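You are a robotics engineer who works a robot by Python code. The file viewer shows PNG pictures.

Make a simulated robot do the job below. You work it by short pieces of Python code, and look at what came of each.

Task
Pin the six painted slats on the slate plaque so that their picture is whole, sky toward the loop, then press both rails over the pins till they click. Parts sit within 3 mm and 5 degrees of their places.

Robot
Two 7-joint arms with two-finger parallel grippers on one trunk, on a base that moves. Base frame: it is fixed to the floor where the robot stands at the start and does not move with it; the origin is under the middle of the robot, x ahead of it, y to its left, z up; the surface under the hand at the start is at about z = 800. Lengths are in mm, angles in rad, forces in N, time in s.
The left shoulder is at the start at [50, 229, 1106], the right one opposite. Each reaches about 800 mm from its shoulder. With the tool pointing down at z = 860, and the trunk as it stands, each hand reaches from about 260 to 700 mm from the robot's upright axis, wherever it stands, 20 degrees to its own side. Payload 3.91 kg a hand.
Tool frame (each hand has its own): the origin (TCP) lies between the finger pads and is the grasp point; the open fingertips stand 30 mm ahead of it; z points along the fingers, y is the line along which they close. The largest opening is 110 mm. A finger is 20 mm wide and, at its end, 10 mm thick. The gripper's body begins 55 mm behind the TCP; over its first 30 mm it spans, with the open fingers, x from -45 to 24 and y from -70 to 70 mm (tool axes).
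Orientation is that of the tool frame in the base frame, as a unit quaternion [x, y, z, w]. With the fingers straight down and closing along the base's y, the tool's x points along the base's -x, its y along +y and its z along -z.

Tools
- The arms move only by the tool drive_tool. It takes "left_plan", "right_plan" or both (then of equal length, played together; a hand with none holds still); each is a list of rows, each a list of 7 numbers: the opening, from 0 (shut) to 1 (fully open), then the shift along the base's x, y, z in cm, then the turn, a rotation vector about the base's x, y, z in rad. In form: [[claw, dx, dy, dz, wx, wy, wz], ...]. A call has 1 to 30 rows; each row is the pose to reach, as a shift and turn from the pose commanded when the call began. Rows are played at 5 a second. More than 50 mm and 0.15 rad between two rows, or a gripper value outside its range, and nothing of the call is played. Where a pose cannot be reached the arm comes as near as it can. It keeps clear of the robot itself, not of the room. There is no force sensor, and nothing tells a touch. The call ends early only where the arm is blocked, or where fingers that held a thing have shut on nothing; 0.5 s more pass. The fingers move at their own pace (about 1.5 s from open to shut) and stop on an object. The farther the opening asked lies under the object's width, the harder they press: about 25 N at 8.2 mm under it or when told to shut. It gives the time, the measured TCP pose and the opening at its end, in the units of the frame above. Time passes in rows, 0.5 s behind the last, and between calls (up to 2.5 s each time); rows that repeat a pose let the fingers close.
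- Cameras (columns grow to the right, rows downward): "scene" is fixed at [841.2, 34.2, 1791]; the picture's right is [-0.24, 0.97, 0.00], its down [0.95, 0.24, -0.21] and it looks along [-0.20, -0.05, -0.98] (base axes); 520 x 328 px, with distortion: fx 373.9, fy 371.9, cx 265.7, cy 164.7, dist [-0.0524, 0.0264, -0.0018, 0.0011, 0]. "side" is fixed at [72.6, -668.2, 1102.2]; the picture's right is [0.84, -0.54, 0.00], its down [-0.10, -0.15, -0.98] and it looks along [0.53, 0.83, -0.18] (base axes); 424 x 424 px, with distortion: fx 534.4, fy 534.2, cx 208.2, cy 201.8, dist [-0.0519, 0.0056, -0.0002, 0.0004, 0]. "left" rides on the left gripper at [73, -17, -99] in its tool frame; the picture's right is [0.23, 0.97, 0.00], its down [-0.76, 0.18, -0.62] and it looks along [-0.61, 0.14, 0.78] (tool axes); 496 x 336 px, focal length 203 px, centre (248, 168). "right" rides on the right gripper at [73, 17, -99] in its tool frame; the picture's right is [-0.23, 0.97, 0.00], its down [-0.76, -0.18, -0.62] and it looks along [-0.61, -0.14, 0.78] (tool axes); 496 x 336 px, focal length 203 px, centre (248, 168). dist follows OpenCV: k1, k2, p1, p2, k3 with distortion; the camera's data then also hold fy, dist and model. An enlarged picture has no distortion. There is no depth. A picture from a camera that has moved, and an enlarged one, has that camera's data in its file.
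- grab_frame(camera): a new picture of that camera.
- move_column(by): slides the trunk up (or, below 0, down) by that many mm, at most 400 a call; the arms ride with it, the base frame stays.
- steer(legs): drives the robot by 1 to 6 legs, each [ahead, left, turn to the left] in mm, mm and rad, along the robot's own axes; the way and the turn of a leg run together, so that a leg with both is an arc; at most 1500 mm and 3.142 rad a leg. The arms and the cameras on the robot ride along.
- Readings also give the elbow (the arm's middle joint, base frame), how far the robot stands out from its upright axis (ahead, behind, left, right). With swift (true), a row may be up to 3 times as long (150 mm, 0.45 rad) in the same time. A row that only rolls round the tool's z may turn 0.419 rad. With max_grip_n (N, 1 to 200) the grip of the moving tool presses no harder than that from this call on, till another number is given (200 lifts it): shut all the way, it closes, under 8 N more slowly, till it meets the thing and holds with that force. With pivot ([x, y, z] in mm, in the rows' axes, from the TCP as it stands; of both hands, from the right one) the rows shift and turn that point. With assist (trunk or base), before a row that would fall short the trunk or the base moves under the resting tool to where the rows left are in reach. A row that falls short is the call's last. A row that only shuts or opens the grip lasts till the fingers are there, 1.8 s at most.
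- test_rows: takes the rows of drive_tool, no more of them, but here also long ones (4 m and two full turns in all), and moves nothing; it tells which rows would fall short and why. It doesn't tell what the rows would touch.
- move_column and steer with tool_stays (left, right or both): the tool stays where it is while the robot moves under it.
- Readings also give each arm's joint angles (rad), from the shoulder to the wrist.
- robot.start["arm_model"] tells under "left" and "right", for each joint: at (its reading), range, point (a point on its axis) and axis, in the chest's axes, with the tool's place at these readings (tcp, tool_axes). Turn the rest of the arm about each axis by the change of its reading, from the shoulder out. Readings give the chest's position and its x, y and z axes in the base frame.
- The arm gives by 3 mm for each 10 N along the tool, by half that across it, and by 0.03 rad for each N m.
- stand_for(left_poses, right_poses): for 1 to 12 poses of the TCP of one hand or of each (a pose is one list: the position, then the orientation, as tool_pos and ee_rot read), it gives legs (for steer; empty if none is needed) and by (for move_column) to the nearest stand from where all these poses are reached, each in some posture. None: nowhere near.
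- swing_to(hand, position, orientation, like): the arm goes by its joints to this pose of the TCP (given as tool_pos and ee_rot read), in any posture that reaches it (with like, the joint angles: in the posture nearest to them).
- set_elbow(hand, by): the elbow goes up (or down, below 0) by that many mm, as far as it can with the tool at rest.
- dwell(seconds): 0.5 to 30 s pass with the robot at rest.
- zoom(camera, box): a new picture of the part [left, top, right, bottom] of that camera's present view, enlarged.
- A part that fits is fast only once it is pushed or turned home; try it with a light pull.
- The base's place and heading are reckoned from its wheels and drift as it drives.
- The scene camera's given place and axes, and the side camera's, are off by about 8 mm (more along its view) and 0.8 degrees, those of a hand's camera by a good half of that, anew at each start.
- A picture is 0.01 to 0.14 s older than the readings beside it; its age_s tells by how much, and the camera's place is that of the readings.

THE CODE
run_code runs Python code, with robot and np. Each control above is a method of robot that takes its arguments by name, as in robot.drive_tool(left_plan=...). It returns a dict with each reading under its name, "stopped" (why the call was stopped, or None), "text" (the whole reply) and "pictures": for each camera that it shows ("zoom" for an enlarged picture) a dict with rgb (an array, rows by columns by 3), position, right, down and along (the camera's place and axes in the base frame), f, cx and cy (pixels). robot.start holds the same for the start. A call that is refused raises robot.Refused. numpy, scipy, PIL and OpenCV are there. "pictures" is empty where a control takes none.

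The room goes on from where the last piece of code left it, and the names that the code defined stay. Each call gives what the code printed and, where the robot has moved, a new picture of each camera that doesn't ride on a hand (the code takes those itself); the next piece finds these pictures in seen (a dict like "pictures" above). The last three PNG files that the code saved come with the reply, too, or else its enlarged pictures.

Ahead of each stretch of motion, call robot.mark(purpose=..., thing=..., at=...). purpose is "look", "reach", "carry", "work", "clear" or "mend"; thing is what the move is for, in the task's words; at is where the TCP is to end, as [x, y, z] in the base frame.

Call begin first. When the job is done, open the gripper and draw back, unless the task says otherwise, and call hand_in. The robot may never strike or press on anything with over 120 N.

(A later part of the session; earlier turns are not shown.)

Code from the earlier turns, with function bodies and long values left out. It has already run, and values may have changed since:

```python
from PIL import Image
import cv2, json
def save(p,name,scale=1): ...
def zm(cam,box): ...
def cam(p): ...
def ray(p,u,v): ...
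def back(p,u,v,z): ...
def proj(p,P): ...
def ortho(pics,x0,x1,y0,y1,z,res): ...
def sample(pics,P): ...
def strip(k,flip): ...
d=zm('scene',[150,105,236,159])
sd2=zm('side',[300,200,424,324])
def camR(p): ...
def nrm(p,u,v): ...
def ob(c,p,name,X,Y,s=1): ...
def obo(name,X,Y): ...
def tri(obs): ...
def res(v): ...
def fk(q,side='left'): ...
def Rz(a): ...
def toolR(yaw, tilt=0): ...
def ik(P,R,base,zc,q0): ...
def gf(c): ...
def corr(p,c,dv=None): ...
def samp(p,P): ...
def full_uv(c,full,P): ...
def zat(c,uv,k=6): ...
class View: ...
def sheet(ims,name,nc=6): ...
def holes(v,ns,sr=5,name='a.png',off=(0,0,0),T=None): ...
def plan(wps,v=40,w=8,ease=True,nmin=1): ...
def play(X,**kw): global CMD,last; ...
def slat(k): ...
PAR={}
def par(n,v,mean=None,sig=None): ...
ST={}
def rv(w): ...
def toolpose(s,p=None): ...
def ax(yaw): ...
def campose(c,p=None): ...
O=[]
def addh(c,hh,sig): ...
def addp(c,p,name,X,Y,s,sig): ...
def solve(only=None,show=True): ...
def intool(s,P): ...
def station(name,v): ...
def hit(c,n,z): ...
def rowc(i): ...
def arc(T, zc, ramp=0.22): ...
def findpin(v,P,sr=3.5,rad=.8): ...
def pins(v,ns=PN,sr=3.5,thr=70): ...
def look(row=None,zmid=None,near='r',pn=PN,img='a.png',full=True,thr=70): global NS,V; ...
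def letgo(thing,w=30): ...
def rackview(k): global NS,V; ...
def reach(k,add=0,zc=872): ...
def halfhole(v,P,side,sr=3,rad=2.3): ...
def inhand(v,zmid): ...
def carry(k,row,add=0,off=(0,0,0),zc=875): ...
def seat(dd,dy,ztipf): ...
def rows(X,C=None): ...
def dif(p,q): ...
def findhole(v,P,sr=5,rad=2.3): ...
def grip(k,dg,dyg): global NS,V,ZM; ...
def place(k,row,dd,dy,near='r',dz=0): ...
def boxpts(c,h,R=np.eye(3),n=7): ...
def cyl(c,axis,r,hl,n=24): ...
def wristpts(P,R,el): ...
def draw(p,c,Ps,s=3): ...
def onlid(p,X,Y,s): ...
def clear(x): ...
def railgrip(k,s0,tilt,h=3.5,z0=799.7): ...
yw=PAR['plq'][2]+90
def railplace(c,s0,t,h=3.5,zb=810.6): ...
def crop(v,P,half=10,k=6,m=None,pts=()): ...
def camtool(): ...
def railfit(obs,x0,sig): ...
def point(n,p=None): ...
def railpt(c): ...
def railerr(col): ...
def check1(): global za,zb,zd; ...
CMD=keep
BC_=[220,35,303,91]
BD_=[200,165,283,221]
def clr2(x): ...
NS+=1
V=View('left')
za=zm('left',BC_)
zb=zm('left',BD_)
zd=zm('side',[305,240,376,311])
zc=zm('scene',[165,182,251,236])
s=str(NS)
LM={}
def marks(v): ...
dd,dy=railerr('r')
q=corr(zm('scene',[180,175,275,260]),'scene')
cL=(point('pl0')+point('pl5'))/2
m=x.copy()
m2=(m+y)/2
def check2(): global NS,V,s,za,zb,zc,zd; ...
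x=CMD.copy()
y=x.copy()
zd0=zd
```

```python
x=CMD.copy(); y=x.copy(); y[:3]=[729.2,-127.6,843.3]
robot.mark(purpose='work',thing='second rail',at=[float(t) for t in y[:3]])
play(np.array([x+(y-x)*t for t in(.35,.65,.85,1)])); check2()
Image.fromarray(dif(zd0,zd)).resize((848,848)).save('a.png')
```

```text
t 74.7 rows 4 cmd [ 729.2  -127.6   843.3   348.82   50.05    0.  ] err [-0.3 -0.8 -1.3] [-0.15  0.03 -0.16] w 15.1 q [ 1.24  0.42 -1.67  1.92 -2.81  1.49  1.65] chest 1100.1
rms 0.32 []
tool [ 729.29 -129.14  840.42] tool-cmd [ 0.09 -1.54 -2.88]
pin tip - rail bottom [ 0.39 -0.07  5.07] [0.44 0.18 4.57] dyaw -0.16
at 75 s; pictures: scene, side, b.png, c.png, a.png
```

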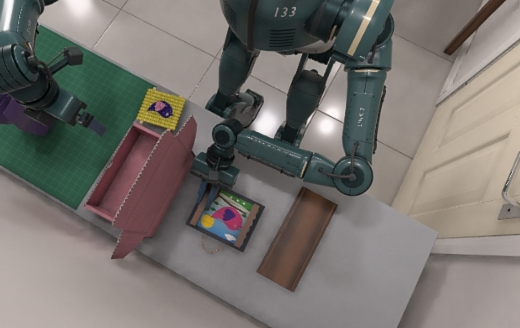

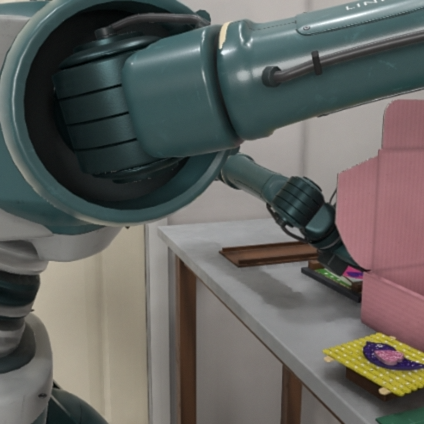

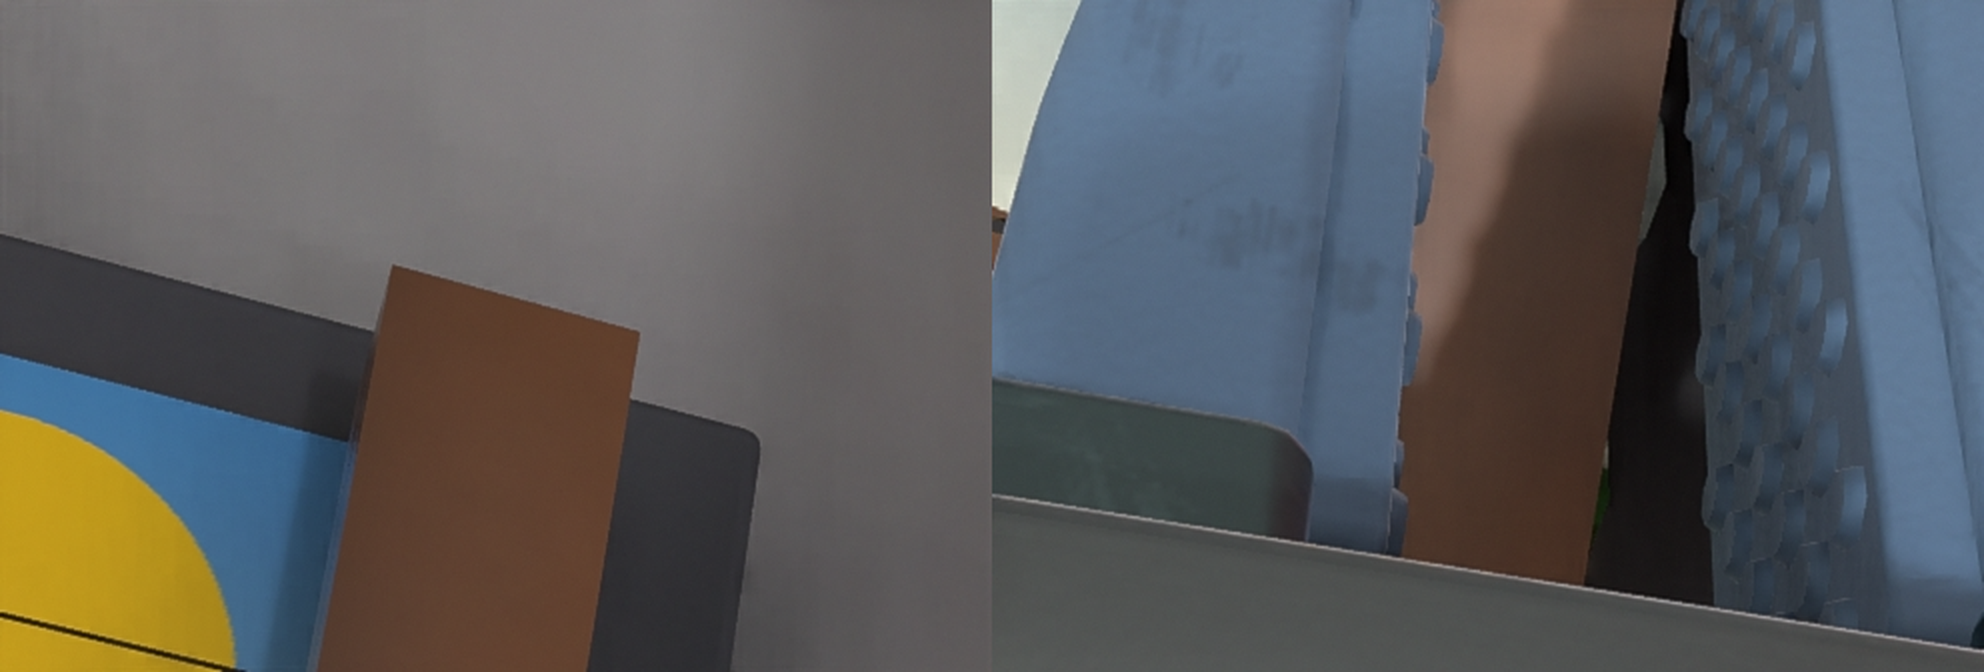

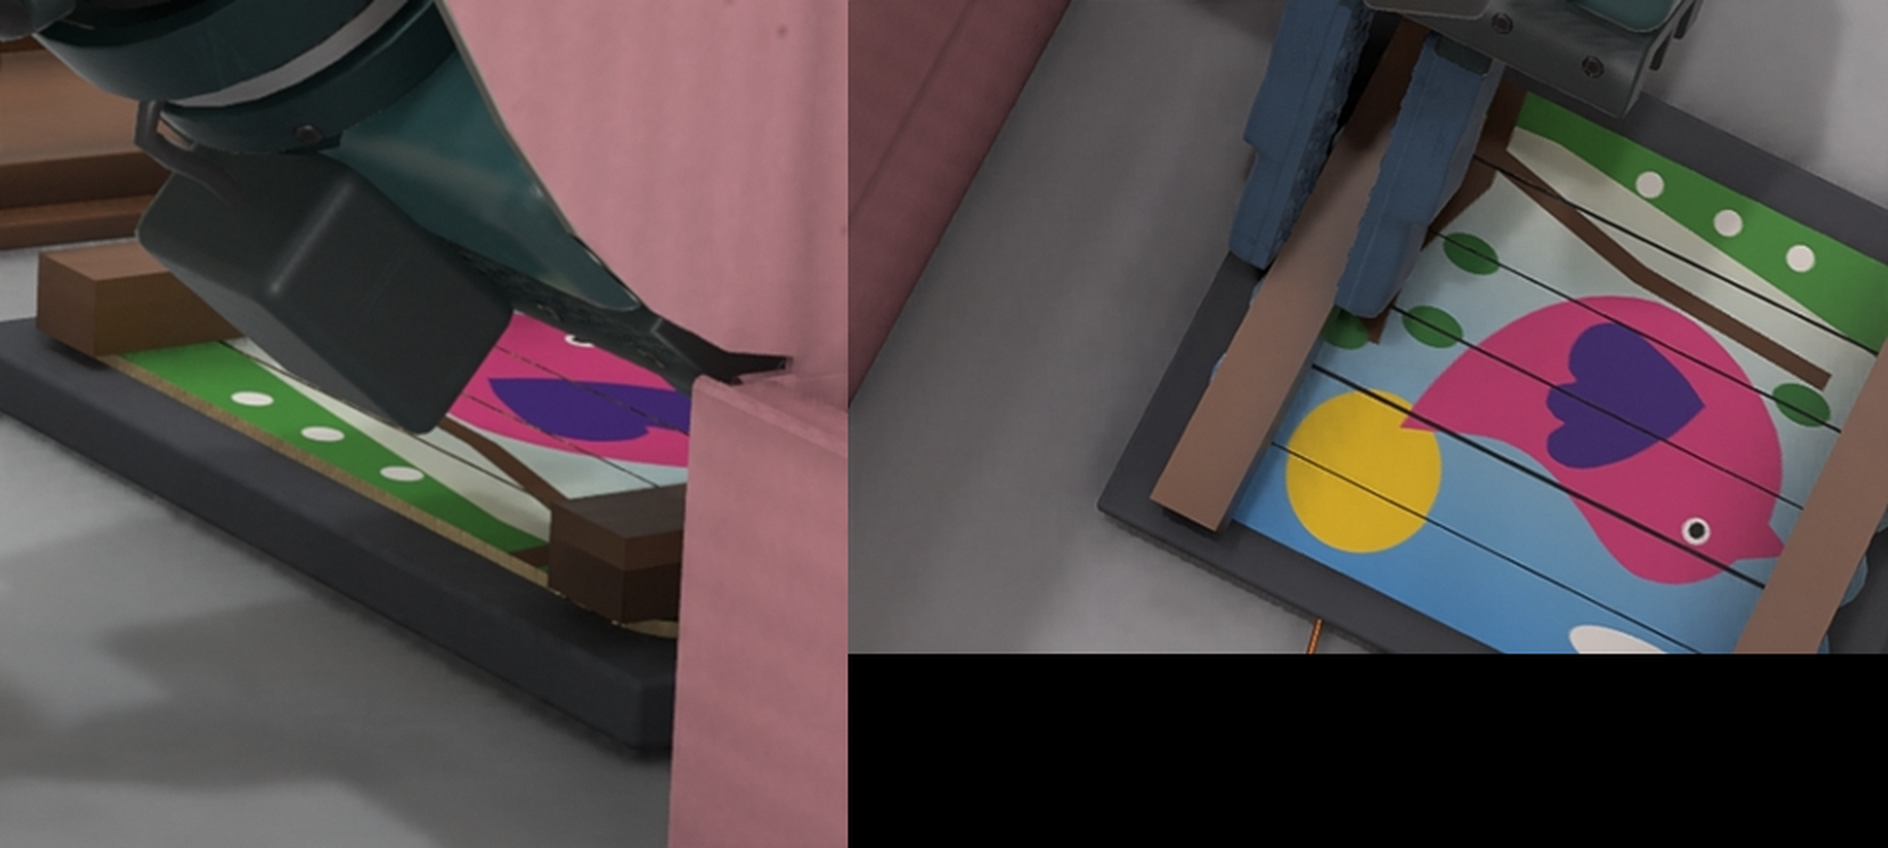

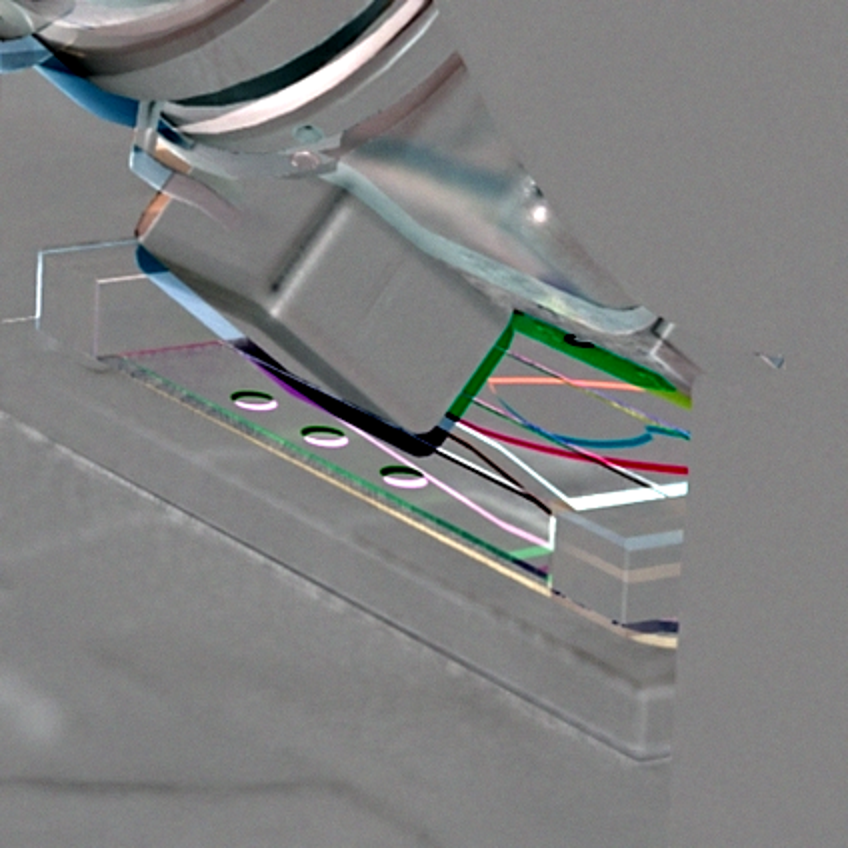

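```python
x=CMD.copy(); x[2]=839.0; x[0]+=.5; y=x.copy(); y[5]=32
keep=CMD.copy(); CMD=y
X=plan([y+[-6,3,16,0,0,0],y+[-25,35,60,0,-5,14],np.r_[650,0,975,y[3],30,110]]); CMD=keep
cl=[min(clear(t).values()) for t in X]; tr=robot.test_rows(left_plan=rows(X))['text']; print(cl,X[:,5],tr)
assert 'every row' in tr and min(cl)>=18
robot.mark(purpose='clear',thing='second rail',at=[650.,0.,975.])
play(np.array([x,y])); play(X)
fin=[zm('scene',b_) for b_ in([180,172,266,226],[180,210,266,264],[200,190,286,244])]
cq=np.r_[PAR['plq'][:2],0]; e_,u_=ax(PAR['plq'][2]); U,Vv=np.meshgrid(np.arange(-100,100,.2),np.arange(120,-80,-.2))
im=sample([dict(corr(p,'scene'),cx=p['cx']-.5,cy=p['cy']-.5) for p in fin],cq+U[...,None]*e_+Vv[...,None]*u_+[0,0,823]).copy()
for sx in(-1,1): cv2.rectangle(im,(int((100+sx*64-8)*5),int(60*5)),(int((100+sx*64+8)*5),int(180*5)),(255,255,0),1)
Image.fromarray(im).save('a.png')
zd=zm('side',[295,240,366,311]); save(zd,'b.png',2)
n4=zm('scene',[150,105,236,159]); n2=zm('side',[300,200,424,324])
W_=Image.new('RGB',(944,424)); W_.paste(Image.fromarray(dif(sd2,n2)),(0,0)); W_.paste(Image.fromarray(dif(d,n4)),(424,0)); W_.save('c.png')
```

```text
[23, 32, 52, 73, 95, 113, 126, 132] [ 32.    35.32  46.62  60.41  77.5   93.36 104.62 110.  ] every row is in reach
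t 75.5 rows 2 cmd [ 729.7  -127.6   839.    348.82   50.05   32.  ] err [ 0.1 -0.7  0.5] [-0.14  0.02  0.09] w 32.2 q [ 1.24  0.41 -1.67  1.91 -2.82  1.48  1.65] chest 1100.2
t 77.6 rows 8 cmd [650.     0.   975.   348.82  30.   110.  ] err [-1.1 -1.8  1.4] [ 0.13 -0.07  0.04] w 110.1 q [ 1.46  0.82 -1.29  2.38 -2.02  1.74  1.48] chest 1100.5
at 78 s; pictures: scene, side, a.png, b.png, c.png
```

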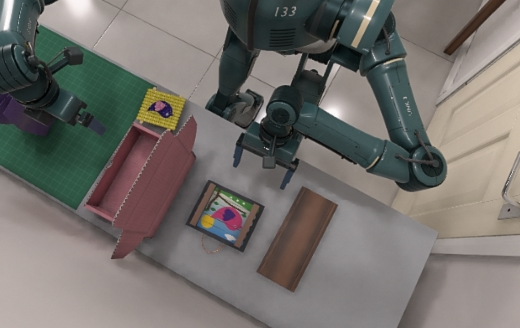

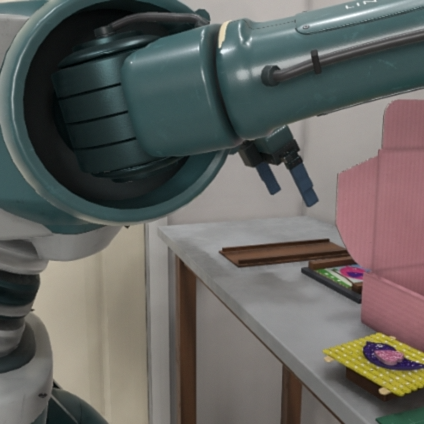

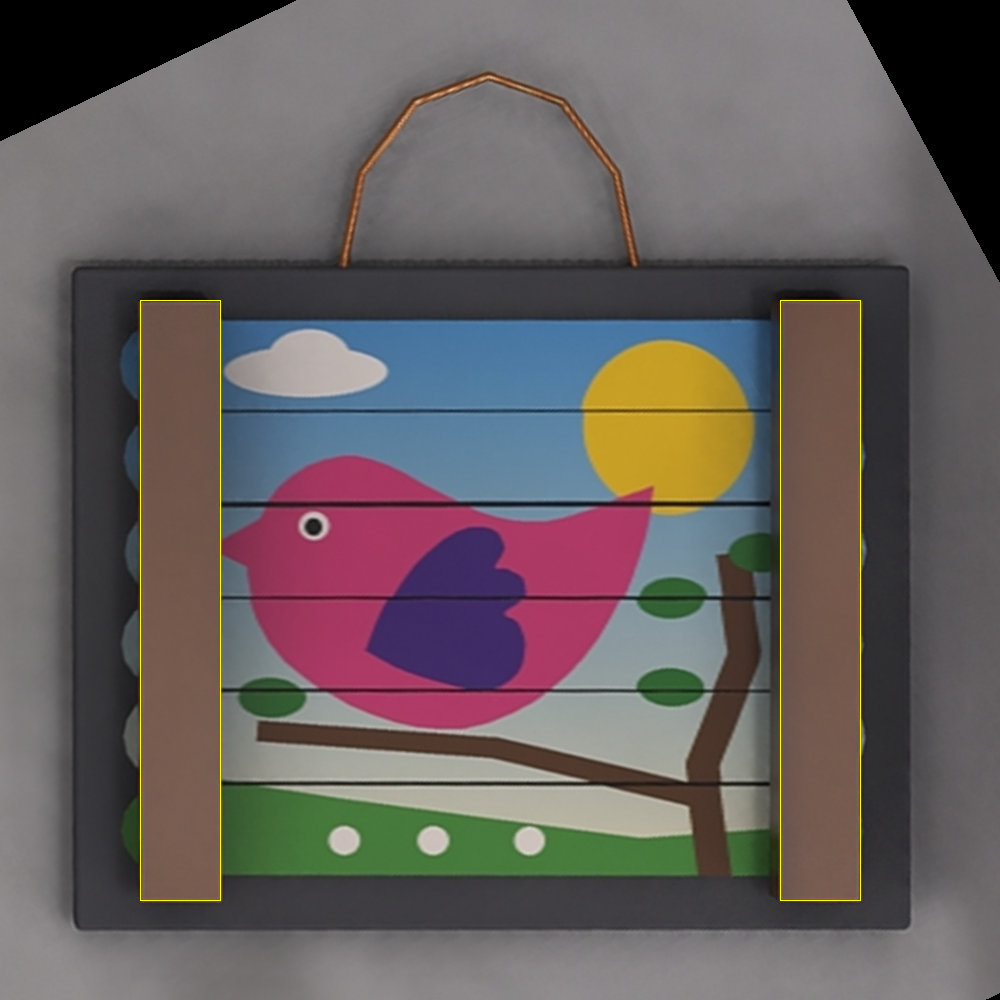

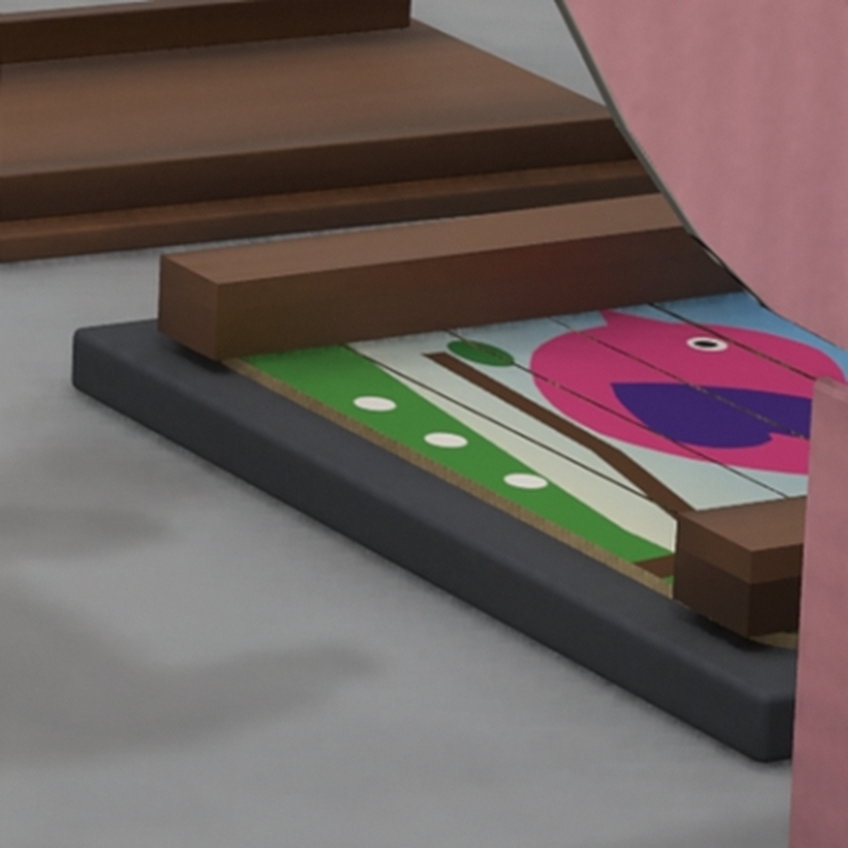

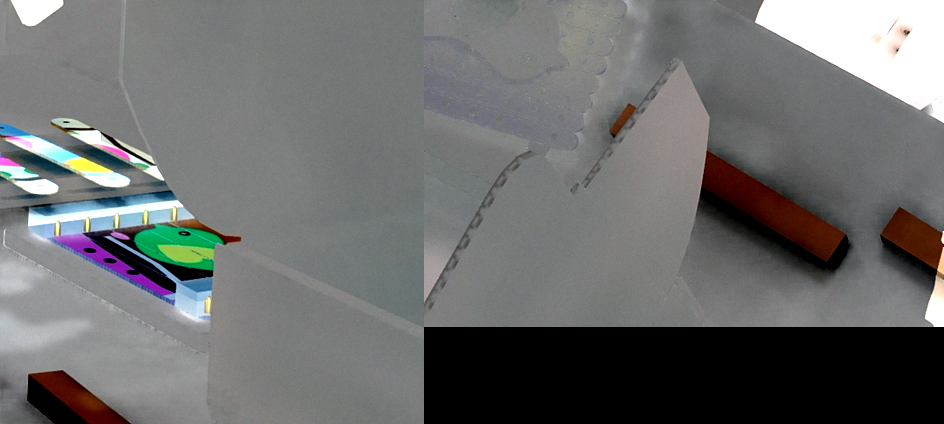

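Request:
hand_in()

```text
Handed in.
```

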